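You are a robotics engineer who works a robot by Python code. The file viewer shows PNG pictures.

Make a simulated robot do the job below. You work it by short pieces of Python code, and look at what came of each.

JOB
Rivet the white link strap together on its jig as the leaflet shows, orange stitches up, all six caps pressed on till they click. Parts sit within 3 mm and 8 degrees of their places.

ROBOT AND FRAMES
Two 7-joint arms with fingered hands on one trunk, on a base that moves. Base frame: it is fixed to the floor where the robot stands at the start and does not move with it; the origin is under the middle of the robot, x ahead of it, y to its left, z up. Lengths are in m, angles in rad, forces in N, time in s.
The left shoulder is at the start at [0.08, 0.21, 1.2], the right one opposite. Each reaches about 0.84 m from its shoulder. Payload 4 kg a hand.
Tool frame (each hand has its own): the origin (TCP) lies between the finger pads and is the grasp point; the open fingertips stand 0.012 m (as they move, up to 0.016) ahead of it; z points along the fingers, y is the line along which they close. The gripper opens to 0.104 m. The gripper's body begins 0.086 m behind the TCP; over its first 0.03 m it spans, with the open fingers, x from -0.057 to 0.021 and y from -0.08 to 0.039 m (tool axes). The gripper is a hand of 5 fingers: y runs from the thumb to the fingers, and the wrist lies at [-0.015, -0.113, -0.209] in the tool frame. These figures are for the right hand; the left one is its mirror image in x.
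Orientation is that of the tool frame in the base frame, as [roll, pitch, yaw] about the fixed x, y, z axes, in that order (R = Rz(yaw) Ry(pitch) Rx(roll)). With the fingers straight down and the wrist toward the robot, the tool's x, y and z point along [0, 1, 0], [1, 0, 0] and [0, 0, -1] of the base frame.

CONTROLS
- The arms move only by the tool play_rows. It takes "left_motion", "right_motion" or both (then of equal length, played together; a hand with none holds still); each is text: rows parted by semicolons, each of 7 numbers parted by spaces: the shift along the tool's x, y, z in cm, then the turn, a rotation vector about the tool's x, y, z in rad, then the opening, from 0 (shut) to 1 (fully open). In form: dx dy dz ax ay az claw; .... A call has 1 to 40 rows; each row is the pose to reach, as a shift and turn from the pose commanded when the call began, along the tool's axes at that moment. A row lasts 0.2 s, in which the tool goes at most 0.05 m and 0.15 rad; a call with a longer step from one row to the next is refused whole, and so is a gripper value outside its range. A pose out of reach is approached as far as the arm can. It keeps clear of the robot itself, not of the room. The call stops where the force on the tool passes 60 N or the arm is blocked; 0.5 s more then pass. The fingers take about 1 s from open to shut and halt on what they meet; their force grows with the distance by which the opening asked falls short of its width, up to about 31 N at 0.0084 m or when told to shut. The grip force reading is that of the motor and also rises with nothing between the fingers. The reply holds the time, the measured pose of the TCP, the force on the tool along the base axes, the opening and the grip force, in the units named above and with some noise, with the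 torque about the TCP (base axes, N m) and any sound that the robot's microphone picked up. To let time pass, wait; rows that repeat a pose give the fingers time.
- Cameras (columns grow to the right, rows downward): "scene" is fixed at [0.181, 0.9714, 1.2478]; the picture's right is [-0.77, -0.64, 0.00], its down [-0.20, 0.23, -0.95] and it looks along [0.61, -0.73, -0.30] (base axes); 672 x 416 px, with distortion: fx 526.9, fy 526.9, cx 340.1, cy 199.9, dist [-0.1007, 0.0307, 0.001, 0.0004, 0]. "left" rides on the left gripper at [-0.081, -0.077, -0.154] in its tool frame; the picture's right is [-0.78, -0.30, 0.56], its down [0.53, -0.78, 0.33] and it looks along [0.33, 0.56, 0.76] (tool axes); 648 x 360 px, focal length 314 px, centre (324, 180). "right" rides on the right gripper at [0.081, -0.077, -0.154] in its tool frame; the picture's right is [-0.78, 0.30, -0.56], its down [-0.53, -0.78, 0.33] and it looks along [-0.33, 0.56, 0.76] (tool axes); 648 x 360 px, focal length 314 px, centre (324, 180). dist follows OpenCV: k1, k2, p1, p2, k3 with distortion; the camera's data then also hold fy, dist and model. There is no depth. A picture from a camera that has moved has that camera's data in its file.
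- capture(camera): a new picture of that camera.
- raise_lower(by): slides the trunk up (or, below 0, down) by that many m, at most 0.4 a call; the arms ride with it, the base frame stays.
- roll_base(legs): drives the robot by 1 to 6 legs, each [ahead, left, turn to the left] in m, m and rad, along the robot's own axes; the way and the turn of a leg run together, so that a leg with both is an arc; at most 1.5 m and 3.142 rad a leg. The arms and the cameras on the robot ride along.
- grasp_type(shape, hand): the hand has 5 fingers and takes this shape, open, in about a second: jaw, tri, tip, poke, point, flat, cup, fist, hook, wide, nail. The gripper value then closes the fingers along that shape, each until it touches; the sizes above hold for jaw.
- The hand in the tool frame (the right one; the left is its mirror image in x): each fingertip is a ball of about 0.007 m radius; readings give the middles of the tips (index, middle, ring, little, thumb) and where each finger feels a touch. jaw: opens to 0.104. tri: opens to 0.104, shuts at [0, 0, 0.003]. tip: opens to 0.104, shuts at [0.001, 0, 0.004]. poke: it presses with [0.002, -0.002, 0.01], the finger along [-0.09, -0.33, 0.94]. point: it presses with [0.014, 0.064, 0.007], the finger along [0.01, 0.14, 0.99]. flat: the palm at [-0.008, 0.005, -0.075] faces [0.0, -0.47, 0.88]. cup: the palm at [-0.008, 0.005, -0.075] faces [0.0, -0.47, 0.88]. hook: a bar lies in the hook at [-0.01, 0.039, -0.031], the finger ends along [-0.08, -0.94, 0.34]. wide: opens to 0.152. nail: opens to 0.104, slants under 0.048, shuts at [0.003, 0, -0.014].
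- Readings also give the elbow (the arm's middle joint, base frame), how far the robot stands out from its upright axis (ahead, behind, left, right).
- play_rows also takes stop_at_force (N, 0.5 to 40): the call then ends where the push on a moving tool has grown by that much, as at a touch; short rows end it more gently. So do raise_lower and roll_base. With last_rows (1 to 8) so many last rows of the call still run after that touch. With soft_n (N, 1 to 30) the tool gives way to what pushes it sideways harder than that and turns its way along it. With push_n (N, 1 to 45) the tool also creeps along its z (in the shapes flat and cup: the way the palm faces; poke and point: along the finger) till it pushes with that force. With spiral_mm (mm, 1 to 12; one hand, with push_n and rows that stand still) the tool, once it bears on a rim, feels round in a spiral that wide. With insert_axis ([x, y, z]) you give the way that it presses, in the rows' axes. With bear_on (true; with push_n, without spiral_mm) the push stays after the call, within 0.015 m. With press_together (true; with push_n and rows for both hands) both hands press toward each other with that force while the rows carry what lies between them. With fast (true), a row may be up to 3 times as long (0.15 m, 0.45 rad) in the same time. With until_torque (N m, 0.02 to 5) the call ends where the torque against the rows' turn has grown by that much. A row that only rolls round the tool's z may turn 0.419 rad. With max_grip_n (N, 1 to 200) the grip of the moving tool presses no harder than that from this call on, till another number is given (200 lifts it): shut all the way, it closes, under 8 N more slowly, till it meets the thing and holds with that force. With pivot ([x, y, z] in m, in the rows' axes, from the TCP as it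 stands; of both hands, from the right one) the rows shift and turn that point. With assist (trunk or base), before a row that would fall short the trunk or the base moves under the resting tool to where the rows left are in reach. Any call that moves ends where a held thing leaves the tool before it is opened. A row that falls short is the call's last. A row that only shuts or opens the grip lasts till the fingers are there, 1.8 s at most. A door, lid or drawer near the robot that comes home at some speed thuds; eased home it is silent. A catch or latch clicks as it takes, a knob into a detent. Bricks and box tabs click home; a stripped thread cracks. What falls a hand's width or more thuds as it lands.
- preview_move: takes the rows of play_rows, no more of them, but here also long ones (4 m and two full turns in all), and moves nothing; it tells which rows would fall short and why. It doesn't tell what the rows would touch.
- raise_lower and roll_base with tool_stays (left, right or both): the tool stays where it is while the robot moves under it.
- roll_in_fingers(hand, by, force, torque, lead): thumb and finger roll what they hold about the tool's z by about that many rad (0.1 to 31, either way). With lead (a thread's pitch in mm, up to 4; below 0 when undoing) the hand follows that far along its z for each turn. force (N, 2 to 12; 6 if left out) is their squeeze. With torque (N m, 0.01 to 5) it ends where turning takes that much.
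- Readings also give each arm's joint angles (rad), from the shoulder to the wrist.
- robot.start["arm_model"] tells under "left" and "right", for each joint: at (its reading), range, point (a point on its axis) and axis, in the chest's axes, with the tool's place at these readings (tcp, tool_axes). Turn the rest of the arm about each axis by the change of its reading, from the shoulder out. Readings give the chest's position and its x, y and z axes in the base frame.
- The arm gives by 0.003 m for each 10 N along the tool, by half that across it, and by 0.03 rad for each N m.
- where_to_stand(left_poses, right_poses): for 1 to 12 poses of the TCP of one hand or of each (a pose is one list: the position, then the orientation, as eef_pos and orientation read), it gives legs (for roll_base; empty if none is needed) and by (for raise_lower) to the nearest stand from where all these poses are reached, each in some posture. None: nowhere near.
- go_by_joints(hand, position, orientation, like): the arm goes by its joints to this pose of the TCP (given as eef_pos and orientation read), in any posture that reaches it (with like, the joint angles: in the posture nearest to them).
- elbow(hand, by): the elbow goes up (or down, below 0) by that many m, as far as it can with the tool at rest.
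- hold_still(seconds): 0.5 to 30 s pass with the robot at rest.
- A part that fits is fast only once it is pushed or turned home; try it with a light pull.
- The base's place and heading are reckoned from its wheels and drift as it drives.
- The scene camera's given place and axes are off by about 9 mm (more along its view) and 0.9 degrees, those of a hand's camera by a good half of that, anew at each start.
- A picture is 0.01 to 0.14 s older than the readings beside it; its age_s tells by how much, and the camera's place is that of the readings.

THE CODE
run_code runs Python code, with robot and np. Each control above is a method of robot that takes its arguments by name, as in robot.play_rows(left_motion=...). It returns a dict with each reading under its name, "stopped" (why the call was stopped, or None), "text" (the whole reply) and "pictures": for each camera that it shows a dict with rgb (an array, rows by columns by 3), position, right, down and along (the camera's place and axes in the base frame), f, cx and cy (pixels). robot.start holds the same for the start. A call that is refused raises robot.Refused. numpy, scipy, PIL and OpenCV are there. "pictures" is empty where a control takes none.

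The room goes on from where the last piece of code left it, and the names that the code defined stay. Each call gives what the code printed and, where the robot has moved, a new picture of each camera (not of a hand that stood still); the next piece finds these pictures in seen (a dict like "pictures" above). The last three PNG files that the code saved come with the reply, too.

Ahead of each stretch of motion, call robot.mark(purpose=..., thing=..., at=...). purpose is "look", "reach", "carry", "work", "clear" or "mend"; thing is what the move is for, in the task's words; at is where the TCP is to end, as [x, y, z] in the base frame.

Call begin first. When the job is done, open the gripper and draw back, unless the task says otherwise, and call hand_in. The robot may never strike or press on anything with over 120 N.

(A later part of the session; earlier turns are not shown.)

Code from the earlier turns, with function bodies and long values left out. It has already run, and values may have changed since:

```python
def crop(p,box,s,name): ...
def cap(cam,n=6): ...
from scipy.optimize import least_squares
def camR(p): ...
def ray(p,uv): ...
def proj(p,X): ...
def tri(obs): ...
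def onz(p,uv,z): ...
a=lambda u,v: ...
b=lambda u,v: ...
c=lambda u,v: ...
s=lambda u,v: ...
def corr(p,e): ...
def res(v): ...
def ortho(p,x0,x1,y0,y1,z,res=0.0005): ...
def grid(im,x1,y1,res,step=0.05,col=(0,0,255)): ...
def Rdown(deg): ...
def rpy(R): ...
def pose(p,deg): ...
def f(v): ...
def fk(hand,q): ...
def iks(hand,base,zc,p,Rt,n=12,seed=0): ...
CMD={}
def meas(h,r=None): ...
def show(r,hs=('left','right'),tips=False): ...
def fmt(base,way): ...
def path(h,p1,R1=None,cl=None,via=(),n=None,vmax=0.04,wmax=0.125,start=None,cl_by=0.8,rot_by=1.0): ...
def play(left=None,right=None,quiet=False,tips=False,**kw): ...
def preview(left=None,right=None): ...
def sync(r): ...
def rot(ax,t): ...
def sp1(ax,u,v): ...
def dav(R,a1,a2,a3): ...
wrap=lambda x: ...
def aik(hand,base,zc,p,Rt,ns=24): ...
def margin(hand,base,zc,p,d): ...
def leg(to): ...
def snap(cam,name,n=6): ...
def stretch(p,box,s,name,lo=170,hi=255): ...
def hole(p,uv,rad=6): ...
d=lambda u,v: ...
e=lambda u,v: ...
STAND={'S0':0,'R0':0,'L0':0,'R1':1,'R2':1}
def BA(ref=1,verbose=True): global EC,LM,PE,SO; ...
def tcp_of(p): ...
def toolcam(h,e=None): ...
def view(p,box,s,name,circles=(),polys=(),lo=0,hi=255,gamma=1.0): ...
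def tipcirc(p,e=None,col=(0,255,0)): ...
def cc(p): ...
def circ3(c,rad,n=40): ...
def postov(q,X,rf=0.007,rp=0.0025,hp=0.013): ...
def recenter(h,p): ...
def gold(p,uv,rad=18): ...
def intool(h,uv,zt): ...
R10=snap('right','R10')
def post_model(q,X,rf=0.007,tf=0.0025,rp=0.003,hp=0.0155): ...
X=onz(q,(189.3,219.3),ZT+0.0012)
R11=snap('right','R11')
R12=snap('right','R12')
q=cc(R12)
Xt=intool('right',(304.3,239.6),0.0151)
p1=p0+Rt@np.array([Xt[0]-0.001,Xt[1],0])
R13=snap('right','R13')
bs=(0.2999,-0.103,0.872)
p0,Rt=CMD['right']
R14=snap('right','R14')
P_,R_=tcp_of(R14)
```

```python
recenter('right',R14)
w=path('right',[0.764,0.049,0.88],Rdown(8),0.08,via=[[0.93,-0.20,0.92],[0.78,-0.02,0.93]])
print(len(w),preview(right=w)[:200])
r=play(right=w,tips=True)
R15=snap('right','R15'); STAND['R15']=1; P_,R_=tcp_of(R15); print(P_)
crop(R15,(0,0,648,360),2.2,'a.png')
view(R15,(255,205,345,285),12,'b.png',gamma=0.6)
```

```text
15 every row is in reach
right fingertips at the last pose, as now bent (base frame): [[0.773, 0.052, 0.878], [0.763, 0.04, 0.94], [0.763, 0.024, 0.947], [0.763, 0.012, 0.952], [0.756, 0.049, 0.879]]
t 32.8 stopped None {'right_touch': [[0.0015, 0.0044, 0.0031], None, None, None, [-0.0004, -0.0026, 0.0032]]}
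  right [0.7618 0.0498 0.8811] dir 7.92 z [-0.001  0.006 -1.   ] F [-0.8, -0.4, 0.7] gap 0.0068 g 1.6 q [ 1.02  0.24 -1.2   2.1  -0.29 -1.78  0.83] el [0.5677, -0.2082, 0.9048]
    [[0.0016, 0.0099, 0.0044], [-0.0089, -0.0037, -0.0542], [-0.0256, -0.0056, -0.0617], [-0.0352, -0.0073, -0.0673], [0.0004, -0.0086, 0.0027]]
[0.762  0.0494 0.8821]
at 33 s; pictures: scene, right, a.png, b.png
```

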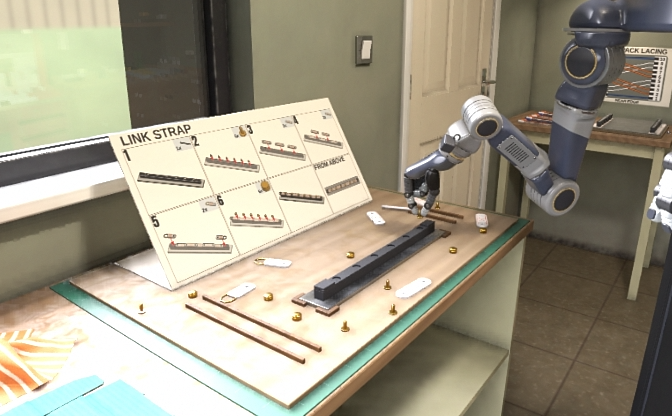

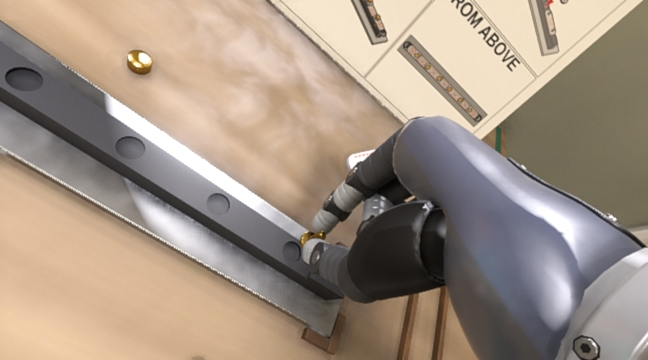

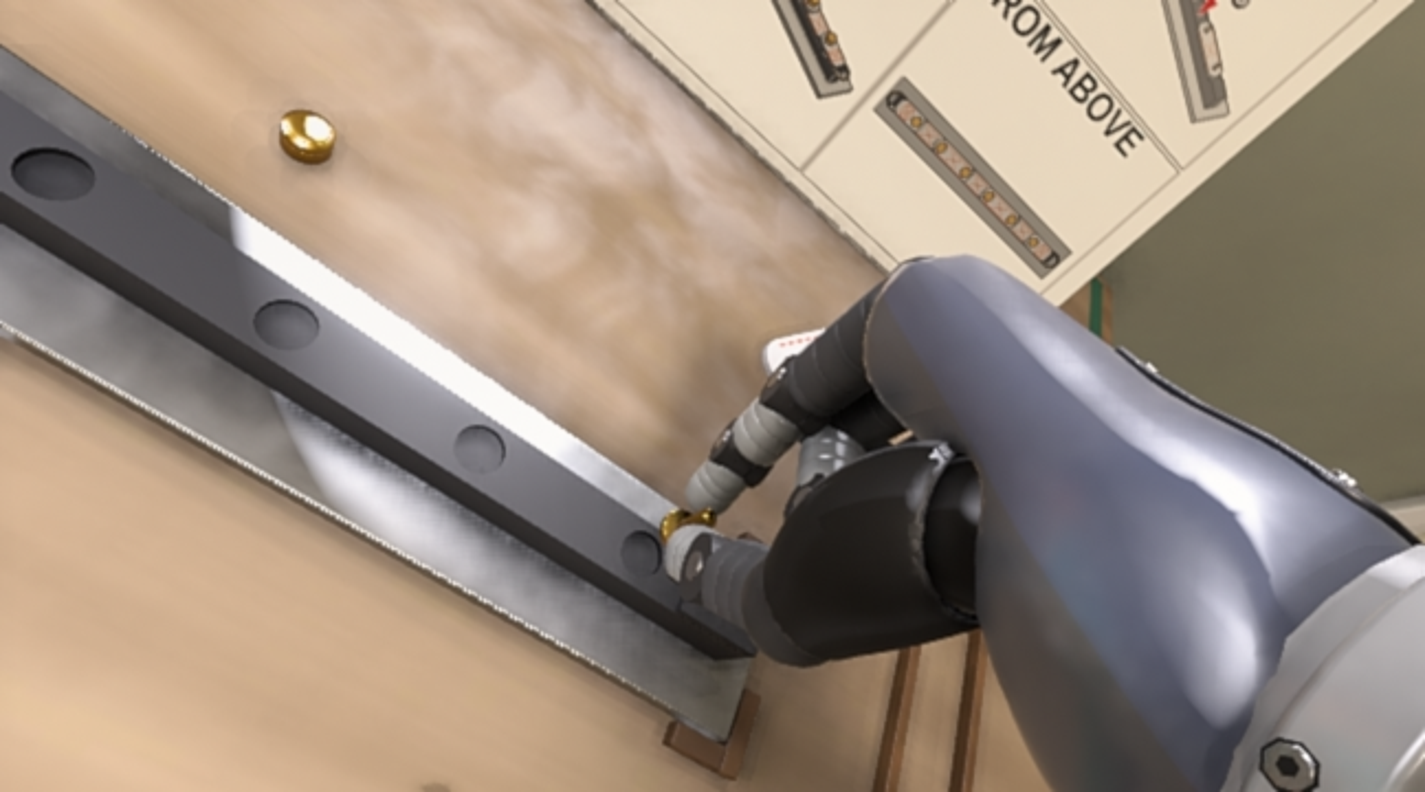

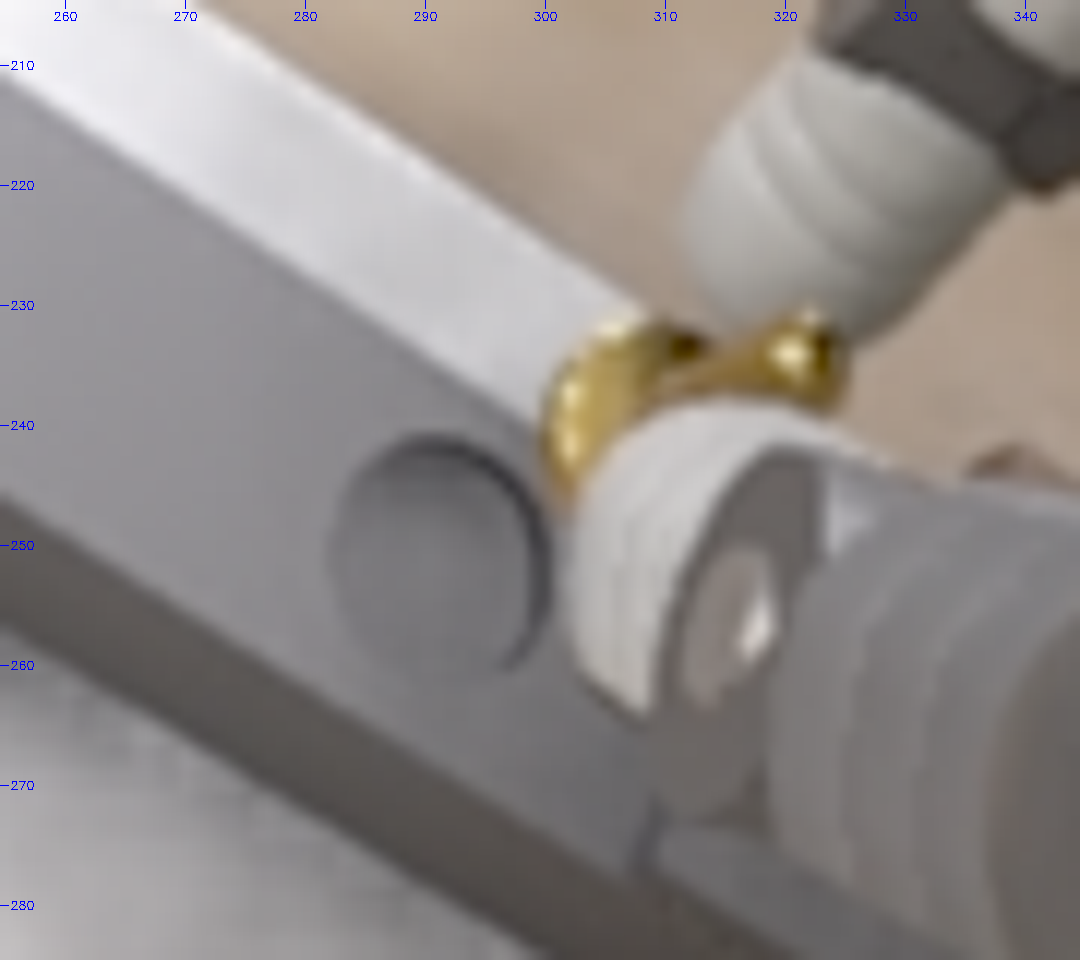

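```python
from scipy.ndimage import map_coordinates, gaussian_filter, gaussian_filter1d
def chan(p,kind):
    im=np.asarray(p['rgb'],float)
    if kind=='gray': return im.mean(2)
    if kind=='blue': return im[...,2]
    if kind=='sat': return 255*(1-(im[...,2]+8)/(im[...,0]+8))
def edges(g,uv,nrm,rng=2.5,sign=1,sm=0.5):
    """strongest step along each normal; sign +1: brighter outside, -1: darker outside, 0: either"""
    t=np.arange(-rng-1,rng+1.01,0.1); P_=uv[:,None,:]+t[None,:,None]*nrm[:,None,:]
    prof=map_coordinates(g,[P_[...,1],P_[...,0]],order=3,mode='nearest'); dg=gaussian_filter1d(prof,sm*10,axis=1,order=1)*10
    dg=np.abs(dg) if sign==0 else dg*sign
    dg=dg[:,10:-10]; k=dg.argmax(1); ok=(k>0)&(k<dg.shape[1]-1)
    return uv+t[10:-10][k][:,None]*nrm, dg.max(1)*ok
def ringpts(q,c,rad,n=48):
    t=np.linspace(0,2*np.pi,n,endpoint=False); D=np.c_[np.cos(t),np.sin(t),0*t]
    uv=proj(q,c+rad*D); tg=np.roll(uv,-1,0)-np.roll(uv,1,0); nr=np.c_[tg[:,1],-tg[:,0]]; nr/=np.linalg.norm(nr,axis=1)[:,None]
    if ((uv-uv.mean(0))*nr).sum()<0: nr=-nr
    return uv,nr
def onzN(q,uv,z):
    D=np.c_[(uv[:,0]-q['cx'])/q['f'],(uv[:,1]-q['cy'])/q['f'],np.ones(len(uv))]@camR(q).T
    return q['position']+D*((z-q['position'][2])/D[:,2])[:,None]
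def fitring(p,q,uv0,z,rad,kind='gray',sign=1,thr=1.5,fix=False,rng=2.5):
    g=chan(p,kind); c=onz(q,uv0,z)
    for it in range(3):
        uv,nr=ringpts(q,c,rad); E_,st=edges(g,uv,nr,rng if it==0 else 1.5,sign); m=st>thr; Q=onzN(q,E_[m],z)
        so=least_squares(lambda v:(np.hypot(Q[:,0]-v[0],Q[:,1]-v[1])-(rad if fix else v[2]))*1e3,[c[0],c[1],rad],loss='cauchy',f_scale=0.2,x_scale=1e-3)
        c=np.array([so.x[0],so.x[1],z]); rad=so.x[2]
    return c,rad,int(m.sum()),float(np.median(np.abs(so.fun)))
q=cc(R15); J=[]
for uv in (e(53,173),e(286,324),e(480,449),e(642,553)):
    o=fitring(R15,q,uv,0.839,0.0075); print(o); J.append(o[0])
J=np.array(J); print(np.linalg.norm(np.diff(J,axis=0),axis=1), np.degrees(np.arctan2(*(J[0]-J[-1])[[1,0]]))-90, q['position'])
view(R15,(0,50,320,280),4.6,'a.png',polys=[(proj(q,circ3(j,0.0075)),(0,255,0)) for j in J],gamma=0.6)
```

```text
(array([0.7501, 0.2275, 0.839 ]), np.float64(0.007414652164715966), 48, 0.04621098973888859)
(array([0.7542, 0.1677, 0.839 ]), np.float64(0.007486276560300837), 48, 0.05289099409046391)
(array([0.7582, 0.1077, 0.839 ]), np.float64(0.007538451720353184), 48, 0.07019006088921677)
(array([0.7623, 0.0476, 0.839 ]), np.float64(0.007500790691070881), 46, 0.08962341901730961)
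[0.0599 0.0601 0.0602] 3.863969473146952 [0.6744 0.119  1.0367]
at 33 s; pictures: a.png
```

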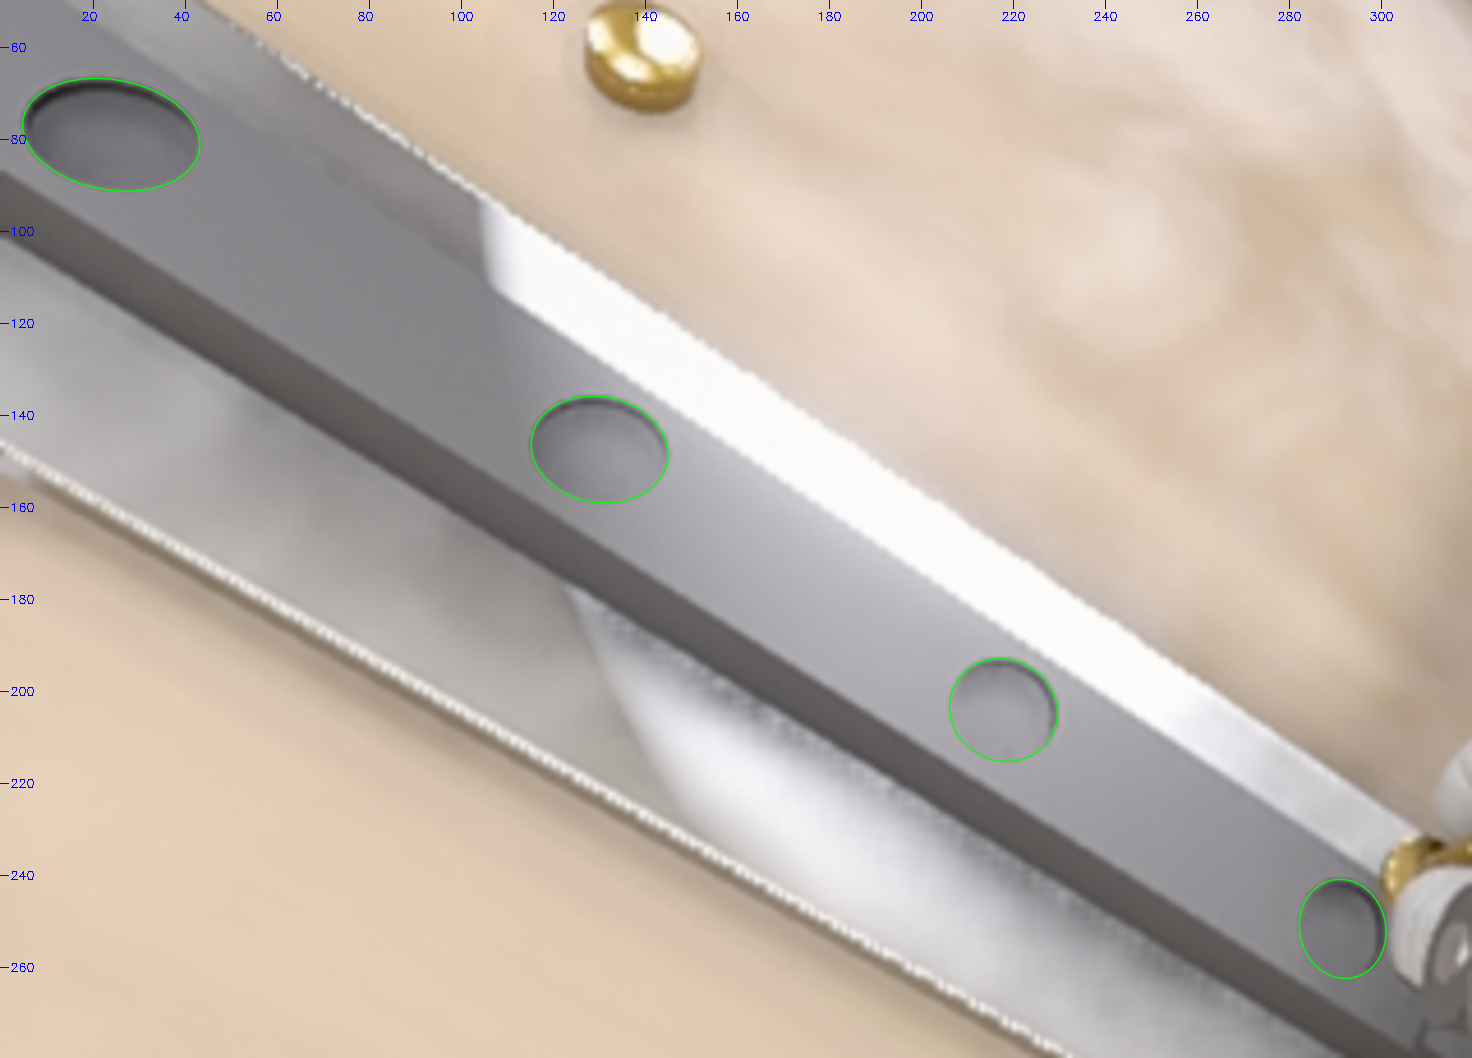

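```python
def cyl_sil(q,c,ax,rad,hgt,n=72):
    """outline (convex hull) of a cylinder from c along ax, with outward normals"""
    ax=np.array(ax,float)/np.linalg.norm(ax); u=np.cross(ax,[1,0,0]); u/=np.linalg.norm(u); v=np.cross(ax,u); t=np.linspace(0,2*np.pi,180,endpoint=False)
    ring=rad*(np.outer(np.cos(t),u)+np.outer(np.sin(t),v)); uv=np.vstack([proj(q,c+ring),proj(q,c+ax*hgt+ring)])
    a_=np.linspace(0,2*np.pi,n,endpoint=False); N=np.c_[np.cos(a_),np.sin(a_)]; k=(uv@N.T).argmax(0)
    return uv[k],N,np.degrees(a_)
def fitcyl(p,q,c,ax,rad,hgt,arc=None,kind='sat',sign=-1,thr=4,rng=2.5,free_r=False):
    g=chan(p,kind); c=np.array(c,float)
    for it in range(4):
        uv,N,an=cyl_sil(q,c,ax,rad,hgt); E_,st=edges(g,uv,N,rng if it<2 else 1.3,sign); m=st>thr
        if arc is not None: m&=((an-arc[0])%360)<=((arc[1]-arc[0])%360)
        def f(v):
            u2,_,_=cyl_sil(q,c+[v[0]*1e-3,v[1]*1e-3,0],ax,rad+(v[2]*1e-3 if free_r else 0),hgt); return ((E_-u2)*N).sum(1)[m]
        so=least_squares(f,[0,0,0],loss='cauchy',f_scale=0.3,diff_step=None); c=c+[so.x[0]*1e-3,so.x[1]*1e-3,0]
        if free_r: rad+=so.x[2]*1e-3
    return c,rad,int(m.sum()),float(np.median(np.abs(so.fun))),E_[m]
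# check the post's size on free-standing views
for P__,X_ in ((R10,X),(R11,X)):
    o=fitcyl(P__,cc(P__),X_,[0,0,1],0.007,0.0025,arc=(110,290),free_r=True); print(o[:4])
    o=fitcyl(P__,cc(P__),X_,[0,0,1],0.007,0.0025,arc=(110,290)); print(o[:4])
tq=toolcam('right')
for P__ in (R13,R14,R15):
    o=fitcyl(P__,tq,[0.0015,0.001,0.0134],[0,0,-1],0.007,0.0025,arc=(150,270)); print(o[:4])
c_=o[0]
def post_tool(tq,c): return [(cyl_sil(tq,c,[0,0,-1],0.007,0.0025)[0],(0,255,0)),(proj(tq,circ3(c-[0,0,0.0155],0.0021)),(255,0,0))]
view(R15,(290,220,335,255),24,'b.png',circles=[(u,0.1,(0,0,255)) for u in o[4]],polys=post_tool(tq,c_),gamma=0.7)
```

```text
(array([ 1.0851, -0.1686,  0.8123]), np.float64(0.006974859202746697), 33, 0.147723897703969)
(array([ 1.0851, -0.1686,  0.8123]), 0.007, 30, 0.10411131434973422)
(array([ 1.0838, -0.1675,  0.8123]), np.float64(0.006457924449807732), 37, 0.09248789946517562)
(array([ 1.0843, -0.1678,  0.8123]), 0.007, 37, 0.19593060986691485)
(array([0.0007, 0.0004, 0.0134]), 0.007, 24, 0.10364297177547034)
(array([0.0008, 0.0001, 0.0134]), 0.007, 21, 0.112329784097426)
(array([ 0.0014, -0.0016,  0.0134]), 0.007, 25, 0.11268214314172958)
at 33 s; pictures: b.png
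```

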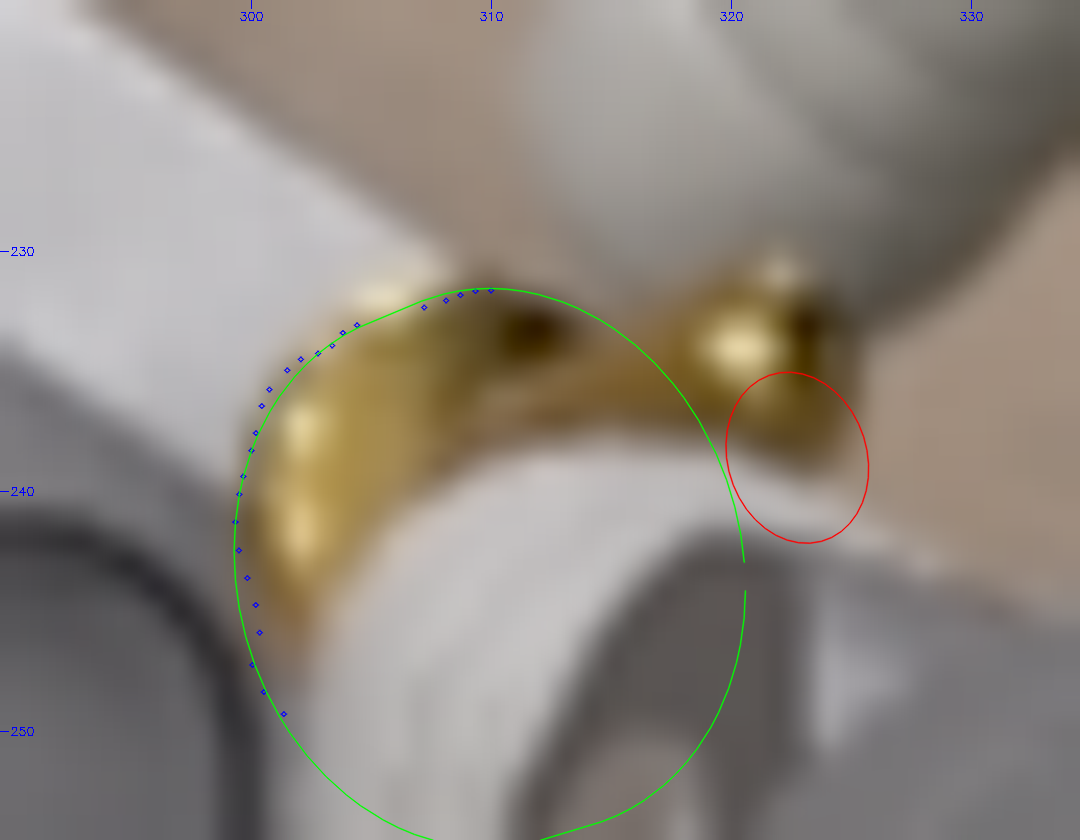

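```python
JIG={'c6':np.array([0.7622,0.0477,0.8392]),'yaw':np.radians(3.864)}
def jpos(k,J_=None):
    J_=J_ or JIG; return J_['c6']+(6-k)*0.06*np.array([-np.sin(J_['yaw']),np.cos(J_['yaw']),0])
def fitjig(p,ks,J_=None,freez=True,thr=1.5):
    """jig pose as this picture's camera sees it, from the rims of the empty pockets ks"""
    q=cc(p); g=chan(p,'gray'); J_=dict(J_ or JIG)
    for it in range(3):
        Es=[]
        for k in ks:
            uv,nr=ringpts(q,jpos(k,J_),0.0075); E_,st=edges(g,uv,nr,(4,2,1.3)[it],1); m=(st>thr)&(uv[:,0]>2)&(uv[:,0]<645)&(uv[:,1]>2)&(uv[:,1]<357); Es.append(E_[m])
        mk=lambda v:{'c6':J_['c6']+np.array([v[0],v[1],v[2]*freez])*1e-3,'yaw':J_['yaw']+v[3]*1e-2}
        def f(v):
            J2=mk(v); out=[np.array([v[2]*0.05,v[3]*0.1])]
            for k,E_ in zip(ks,Es):
                c=jpos(k,J2); Q=onzN(q,E_,c[2]); out.append((np.hypot(*(Q-c)[:,:2].T)-0.0075)*1e3)
            return np.concatenate(out)
        so=least_squares(f,np.zeros(4),loss='cauchy',f_scale=0.2); J_=mk(so.x)
    J_['res']=float(np.median(np.abs(so.fun))); return J_
JIG=fitjig(R15,[3,4,5,6]); print(JIG)
cP=np.array([0.0008,-0.0011,0.0146])
P_,R_=tcp_of(R15); tgt=jpos(6)+[0,0,0.004]-R_@cP; print('move',tgt-P_)
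p0,Rt=CMD['right']; p1=p0+(tgt-P_)
w=path('right',p1,n=4,via=[[p1[0],p1[1],p0[2]-0.006]])+[(p1,Rt,0.08)]
r=play(right=w,tips=True)
R16=snap('right','R16'); STAND['R16']=1; P_,R_=tcp_of(R16); J2=fitjig(R16,[4,5]); print(P_,J2,'pocket in tool',R_.T@(jpos(6,J2)-P_))
o=fitcyl(R16,tq,cP,[0,0,-1],0.007,0.0025,arc=(150,270)); print(o[:4])
view(R16,(280,215,340,270),18,'b.png',polys=post_tool(tq,o[0])+[(proj(cc(R16),circ3(jpos(6,J2),0.0075)),(255,255,0))],gamma=0.7)
```

```text
{'c6': array([0.7621, 0.0478, 0.8394]), 'yaw': np.float64(0.06732767957623005), 'res': 0.07295168878560529}
move [ 0.0014 -0.0023 -0.0242]
t 34.6 stopped None {'right_touch': [[0.0002, 0.0039, 0.0039], None, None, None, [0.0004, -0.0023, 0.0045]]}
  right [0.7649 0.0484 0.8562] dir 7.92 z [-0.001  0.004 -1.   ] F [-0.7, -0.2, -0.2] gap 0.0016 g 0.3 q [ 1.12  0.1  -1.23  2.06 -0.38 -1.64  0.75] el [0.5265, -0.2021, 0.8993]
    [[0.0016, 0.0099, 0.0044], [-0.0087, -0.0037, -0.0485], [-0.0258, -0.0072, -0.0563], [-0.0356, -0.0089, -0.0622], [0.0004, -0.0086, 0.0027]]
[0.7657 0.0471 0.8568] {'c6': array([0.7635, 0.0485, 0.8384]), 'yaw': np.float64(0.06520233447039438), 'res': 0.05513727737830546} pocket in tool [ 0.0016 -0.0019  0.0184]
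(array([0.0019, 0.0005, 0.0146]), 0.007, 22, 0.1966262825750549)
at 35 s; pictures: scene, right, b.png
```

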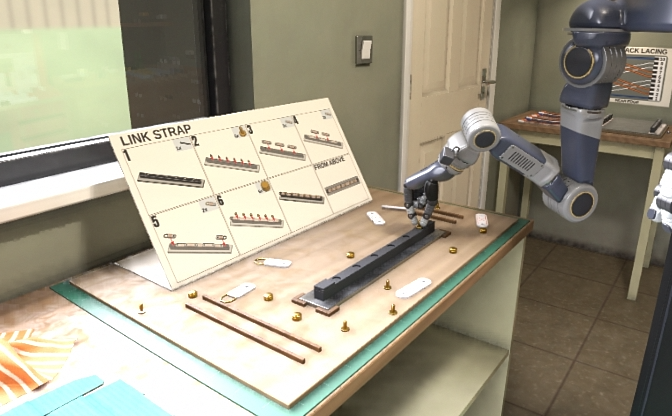

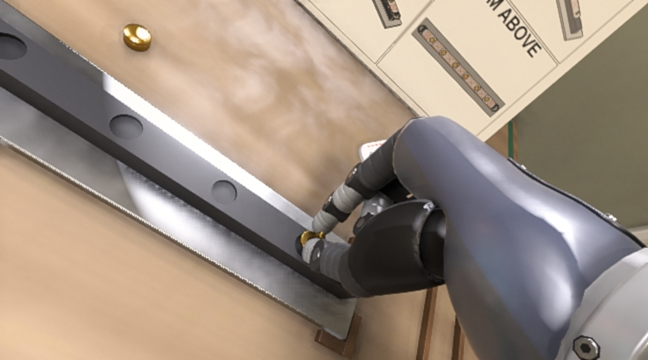

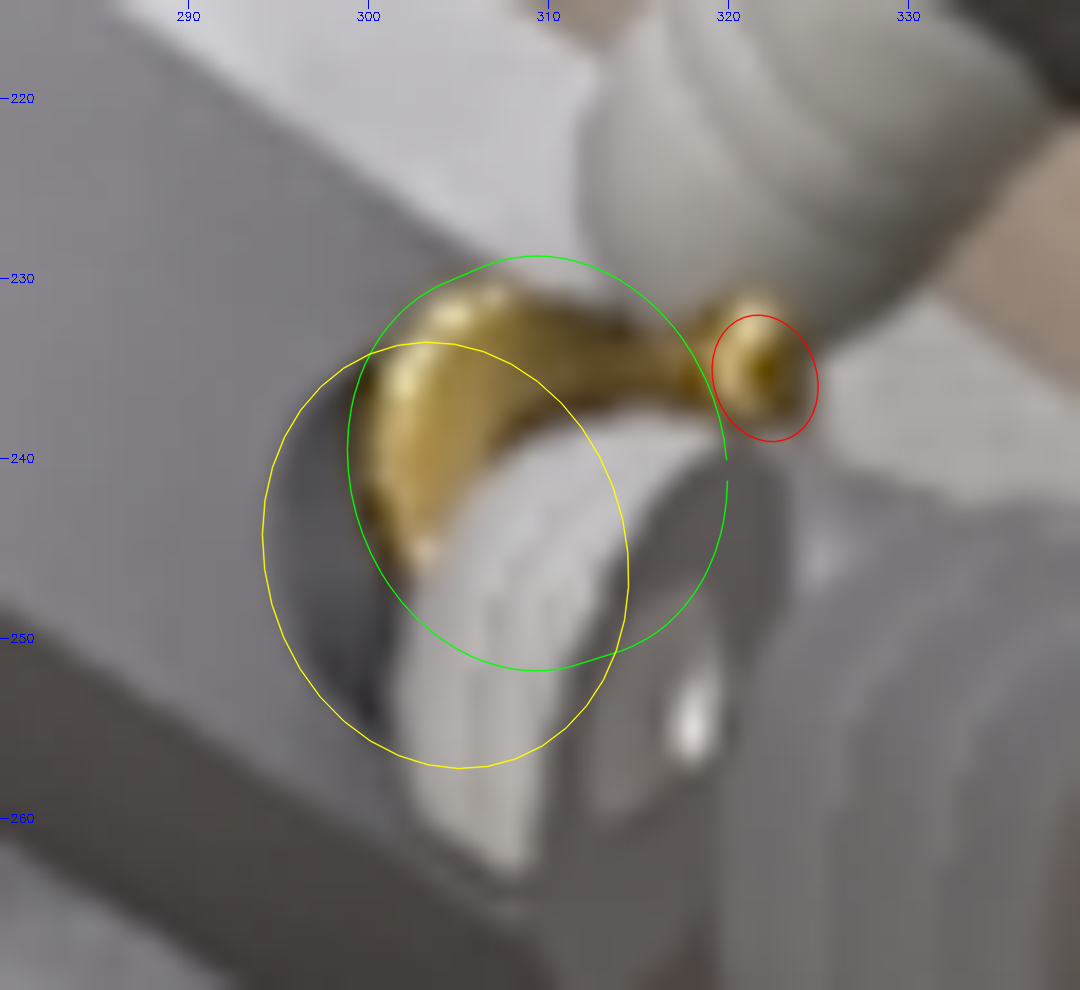

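```python
p0,Rt=CMD['right']; p1=p0+Rt@np.array([0.0002,-0.0013,0])
w=[(p1+[0,0,-z],Rt,0.08) for z in (0.001,0.002,0.0035,0.005,0.006,0.006)]
r=play(right=w,tips=True)
R17=snap('right','R17'); STAND['R17']=1; P_,R_=tcp_of(R17); J2=fitjig(R17,[4,5]); print(P_,J2,'pocket in tool',R_.T@(jpos(6,J2)-P_))
view(R17,(285,215,340,270),18,'b.png',polys=[(proj(cc(R17),circ3(jpos(6,J2),0.0075)),(255,255,0))],gamma=0.7)
view(R17,(285,215,340,270),18,'a.png',gamma=0.7)
```

```text
t 35.9 stopped None {'right_touch': [[0.0019, 0.0076, 0.0081], None, None, None, [0.0013, -0.0083, 0.0097]]}
  right [0.7632 0.0482 0.8519] dir 7.92 z [ 0.001  0.004 -1.   ] F [0.1, 1.3, 6.6] gap 0.0013 g 1.1 q [ 1.13  0.06 -1.23  2.05 -0.4  -1.61  0.73] el [0.5161, -0.1996, 0.8995]
    [[0.0016, 0.0099, 0.0044], [-0.0087, -0.0037, -0.0485], [-0.0258, -0.0072, -0.0563], [-0.0356, -0.0089, -0.0622], [0.0004, -0.0086, 0.0027]]
[0.763  0.0471 0.8538] {'c6': array([0.7618, 0.0479, 0.8401]), 'yaw': np.float64(0.06556203512544867), 'res': 0.051087368513601156} pocket in tool [ 0.001  -0.0011  0.0137]
at 36 s; pictures: scene, right, b.png, a.png
```

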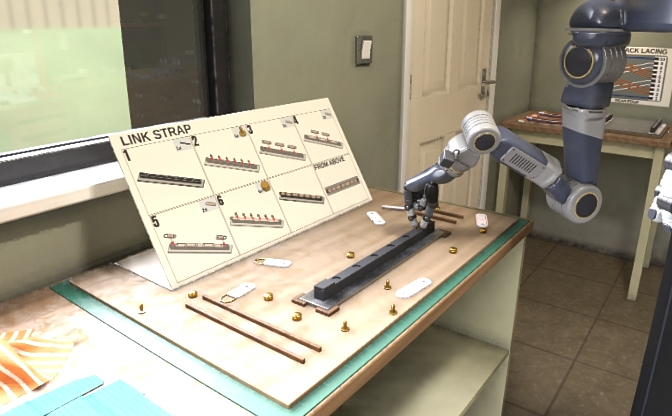

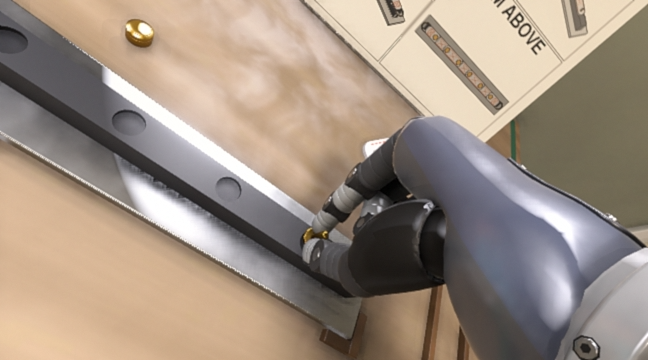

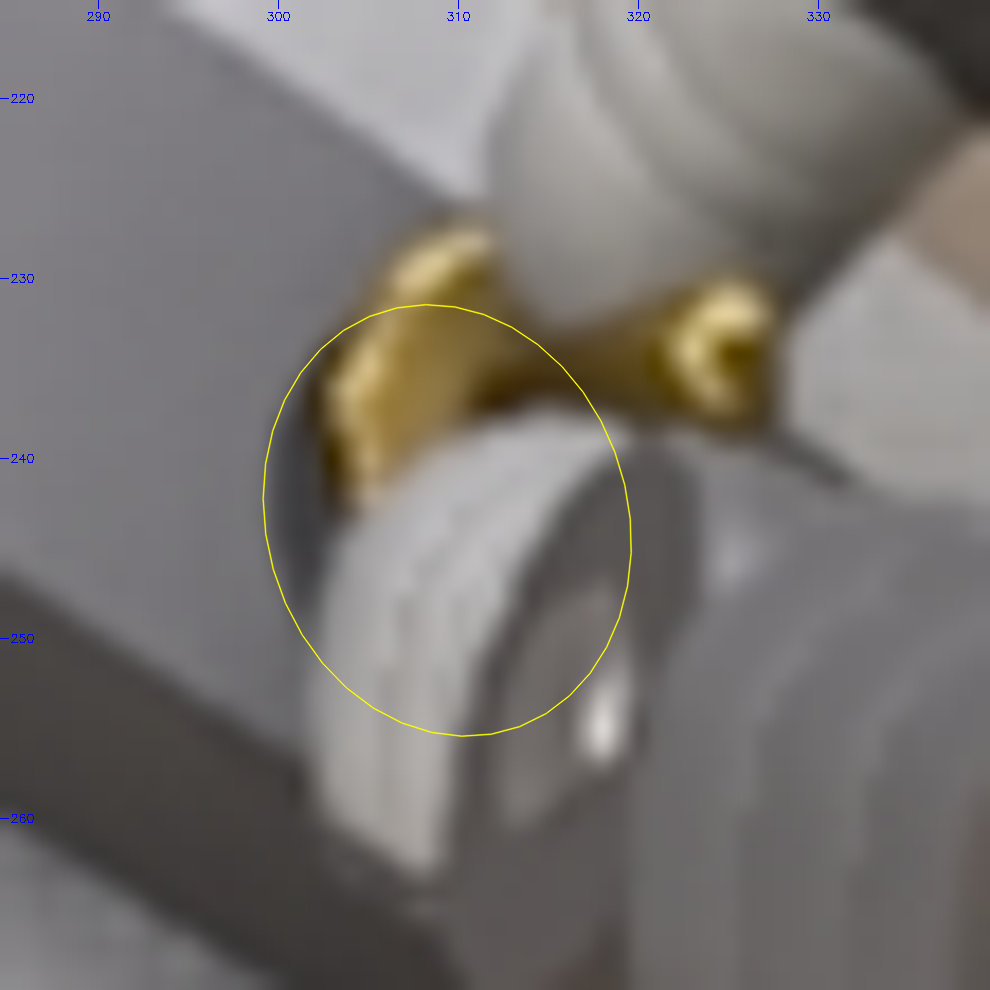

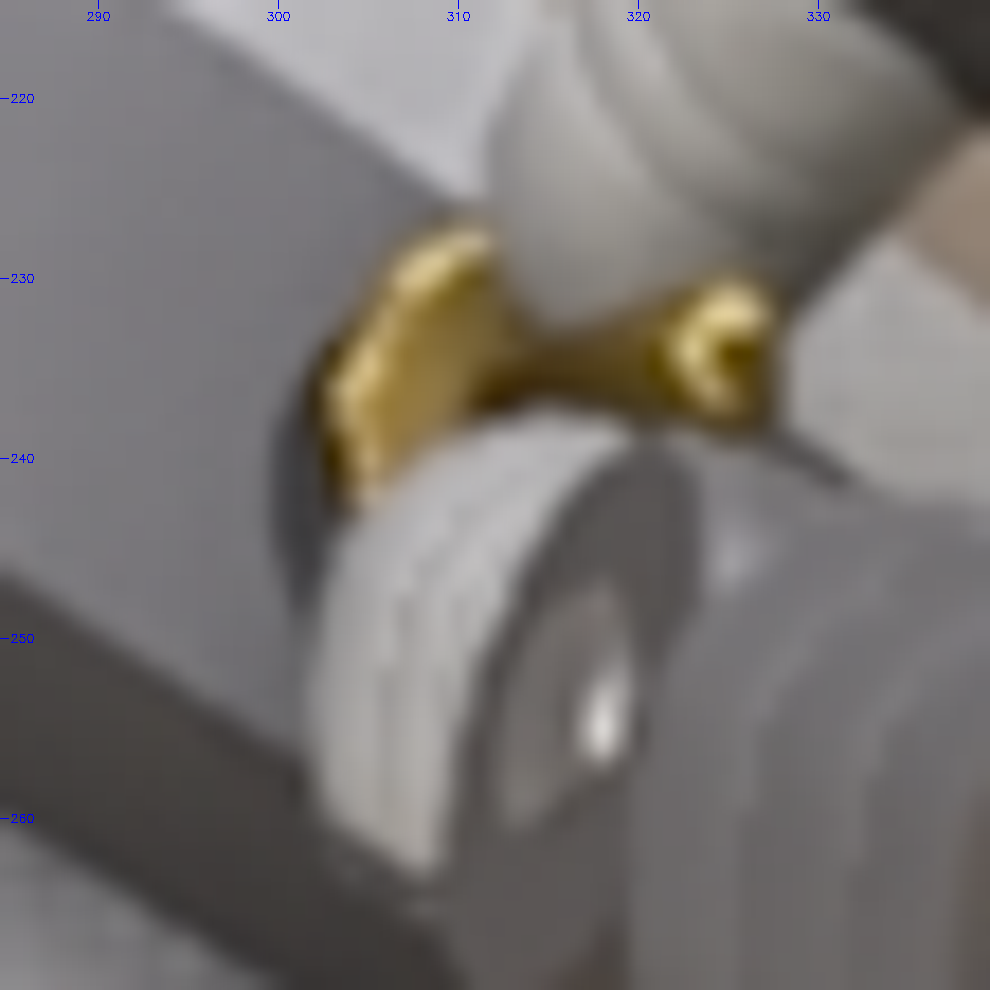

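```python
p0,Rt=CMD['right']; yt=Rt[:,1]
w=[(p0+[0,0,0.0015],Rt,0.08),(p0+[0,0,0.0017]-0.001*yt,Rt,0.08),(p0+[0,0,0.0015]-0.0019*yt,Rt,0.08),(p0+[0,0,0.001]-0.0019*yt,Rt,0.08),(p0+[0,0,0.001]-0.0019*yt,Rt,0.08)]
r=play(right=w,tips=True)
R18=snap('right','R18'); STAND['R18']=1; P_,R_=tcp_of(R18); J2=fitjig(R18,[4,5]); print(P_,J2,'pocket in tool',R_.T@(jpos(6,J2)-P_))
view(R18,(285,215,340,270),18,'b.png',polys=[(proj(cc(R18),circ3(jpos(6,J2),0.0075)),(255,255,0))],gamma=0.7)
```

```text
t 37.0 stopped None {'right_touch': [[0.0006, 0.0066, 0.0085], None, None, None, [0.0003, -0.0024, 0.0045]]}
  right [0.7623 0.0464 0.8531] dir 7.92 z [ 0.     0.004 -1.   ] F [1.0, 1.4, 2.3] gap 0.0013 g 0.7 q [ 1.13  0.06 -1.23  2.06 -0.41 -1.61  0.73] el [0.5144, -0.2005, 0.9008]
    [[0.0016, 0.0099, 0.0044], [-0.0087, -0.0037, -0.0485], [-0.0258, -0.0072, -0.0563], [-0.0356, -0.0089, -0.0622], [0.0004, -0.0086, 0.0027]]
[0.7636 0.047  0.8531] {'c6': array([0.7639, 0.0485, 0.8392]), 'yaw': np.float64(0.06625671305877974), 'res': 0.0683804302025531} pocket in tool [0.0014 0.0005 0.0139]
at 37 s; pictures: scene, b.png
```

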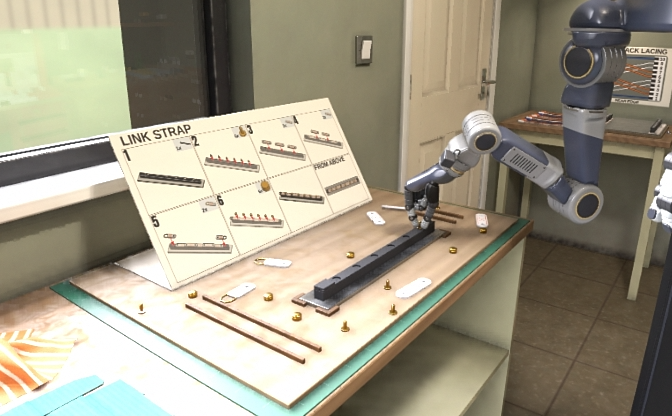

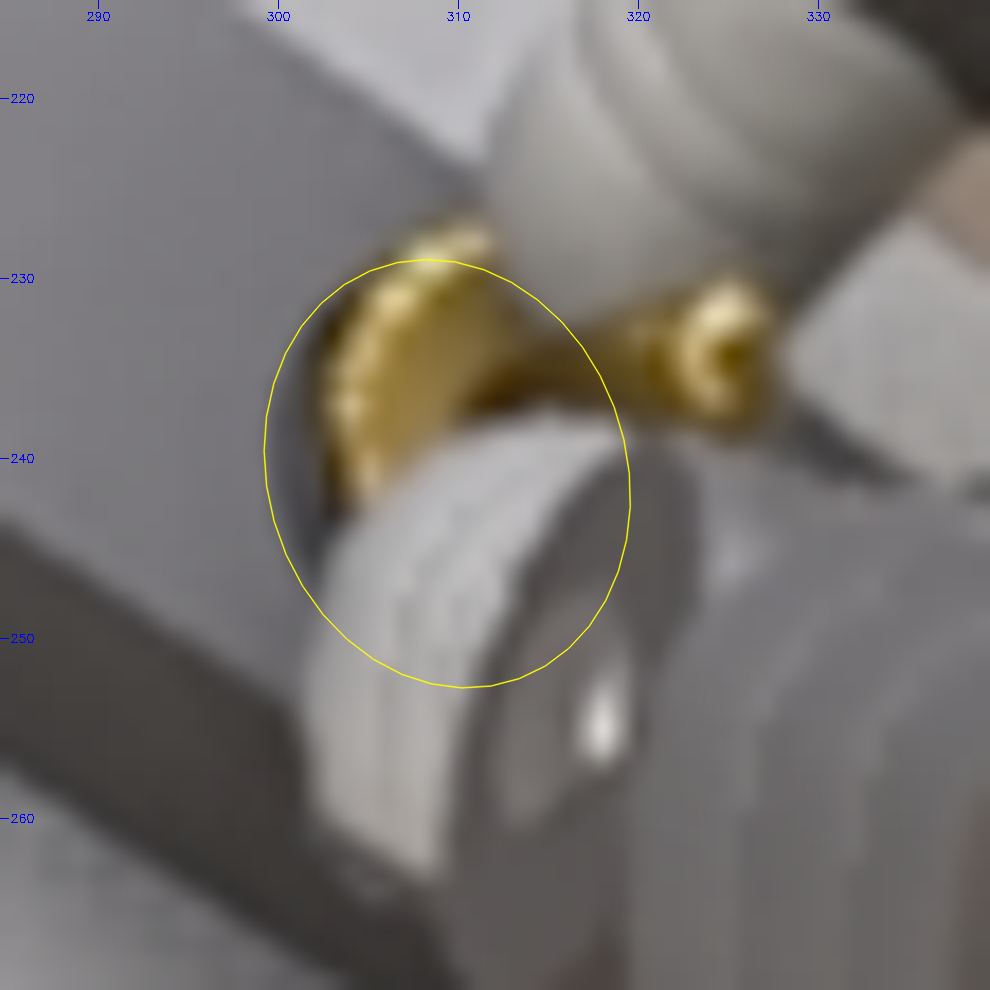

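```python
p0,Rt=CMD['right']; dv=Rt@np.array([0.0009,-0.002,0])
w=[(p0+dv*0.5+[0,0,0.0003],Rt,0.08),(p0+dv,Rt,0.08),(p0+dv-[0,0,0.0005],Rt,0.08),(p0+dv-[0,0,0.0005],Rt,0.08)]
r=play(right=w,tips=True)
R19=snap('right','R19'); STAND['R19']=1; P_,R_=tcp_of(R19); J2=fitjig(R19,[4,5]); print(P_,J2,'pocket in tool',R_.T@(jpos(6,J2)-P_))
view(R19,(285,215,340,270),18,'b.png',polys=[(proj(cc(R19),circ3(jpos(6,J2),0.0075)),(255,255,0))],gamma=0.7)
```

```text
t 37.9 stopped None {'right_touch': [[-0.0011, 0.0084, 0.0087], None, None, None, [-0.0006, -0.0023, 0.005]]}
  right [0.7596 0.0483 0.8507] dir 7.80 z [-0.003  0.003 -1.   ] F [0.4, -0.1, 0.1] gap 0.001 g 0.6 q [ 1.13  0.05 -1.23  2.06 -0.42 -1.61  0.73] el [0.5147, -0.1975, 0.9026]
    [[0.0012, 0.0114, 0.0044], [-0.0087, -0.0037, -0.0485], [-0.0258, -0.0072, -0.0563], [-0.0356, -0.0089, -0.0622], [0.0002, -0.0085, 0.003]]
[0.7604 0.0476 0.8525] {'c6': array([0.7629, 0.0483, 0.8392]), 'yaw': np.float64(0.06511179277537697), 'res': 0.0549895479389894} pocket in tool [0.0003 0.0026 0.0133]
at 38 s; pictures: scene, b.png
```

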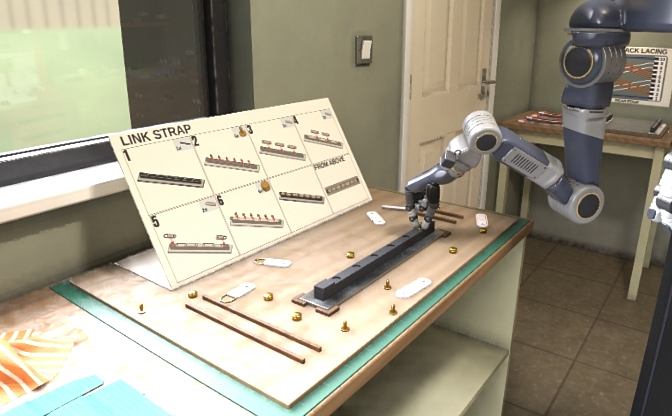

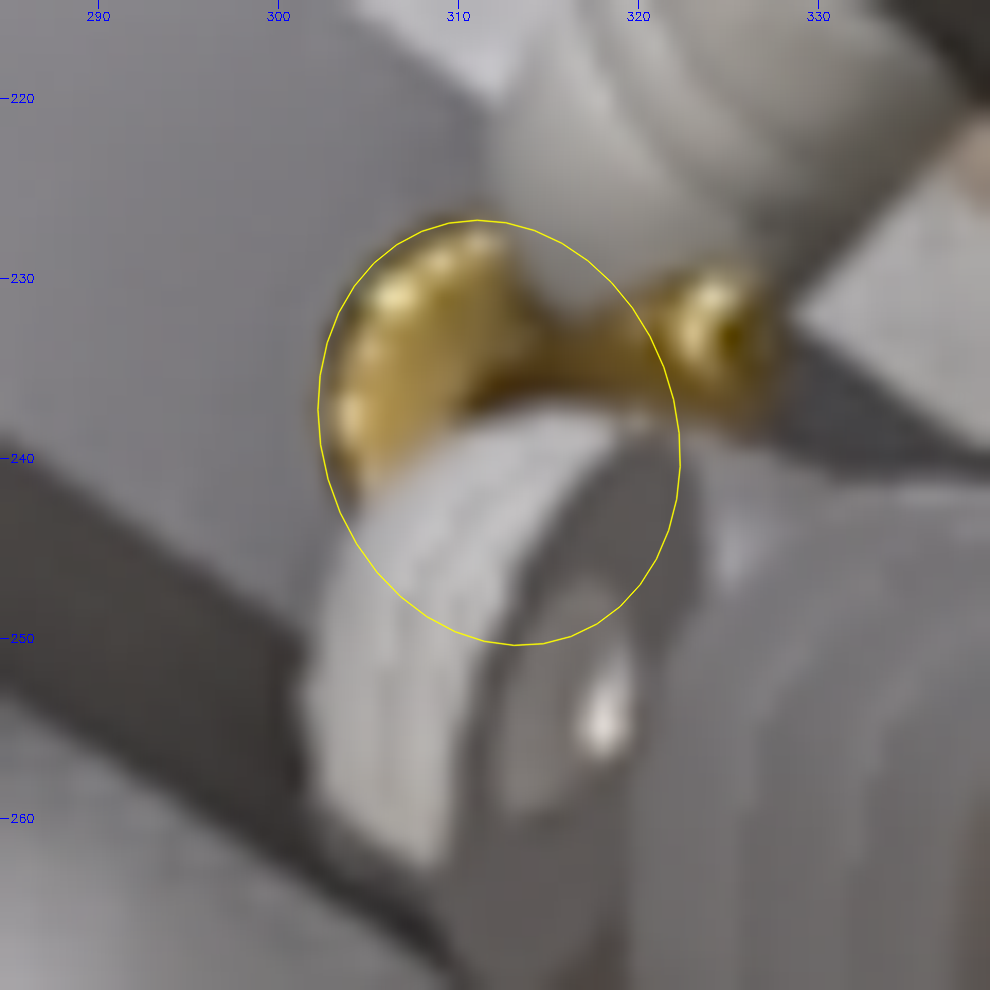

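```python
p0,Rt=CMD['right']; p1=p0-[0,0,0.001]+Rt[:,1]*0.0004
robot.mark(purpose='clear',thing='rivet post',at=[float(v) for v in p1+[0,0,0.035]])
w=[(p1,Rt,0.08),(p1,Rt,0.14),(p1+[0,0,0.002],Rt,0.2),(p1+[0,0,0.012],Rt,0.2),(p1+[0,0,0.026],Rt,0.2),(p1+[0.002,-0.004,0.036],Rt,0.2)]
r=play(right=w,tips=True)
R20=snap('right','R20'); STAND['R20']=1; P_,R_=tcp_of(R20); J2=fitjig(R20,[3,4,5]); print(P_,J2)
q=cc(R20); view(R20,(260,220,320,275),18,'b.png',polys=[(proj(q,circ3(jpos(6,J2),0.0075)),(255,255,0))]+post_model(q,jpos(6,J2)-[0,0,0.0025])[1:],gamma=0.7)
S3=snap('scene','S3'); view(S3,(390,200,450,250),18,'a.png',gamma=0.7)
```

```text
t 40.3 stopped None {}
  right [0.7616 0.0421 0.8891] dir 7.80 z [-0.001  0.003 -1.   ] F [0.3, 0.0, 0.4] gap 0.0195 g 0.0 q [ 1.05  0.24 -1.22  2.13 -0.28 -1.8   0.82] el [0.572, -0.2055, 0.9081]
    [[-0.0002, 0.0171, 0.0037], [-0.0076, -0.0039, -0.0467], [-0.0252, -0.0069, -0.0553], [-0.0364, -0.0078, -0.0623], [-0.0002, -0.0179, 0.0026]]
[0.7628 0.043  0.8884] {'c6': array([0.7638, 0.0486, 0.8394]), 'yaw': np.float64(0.06626407157834377), 'res': 0.06545633785362721}
at 40 s; pictures: scene, right, b.png, a.png
```

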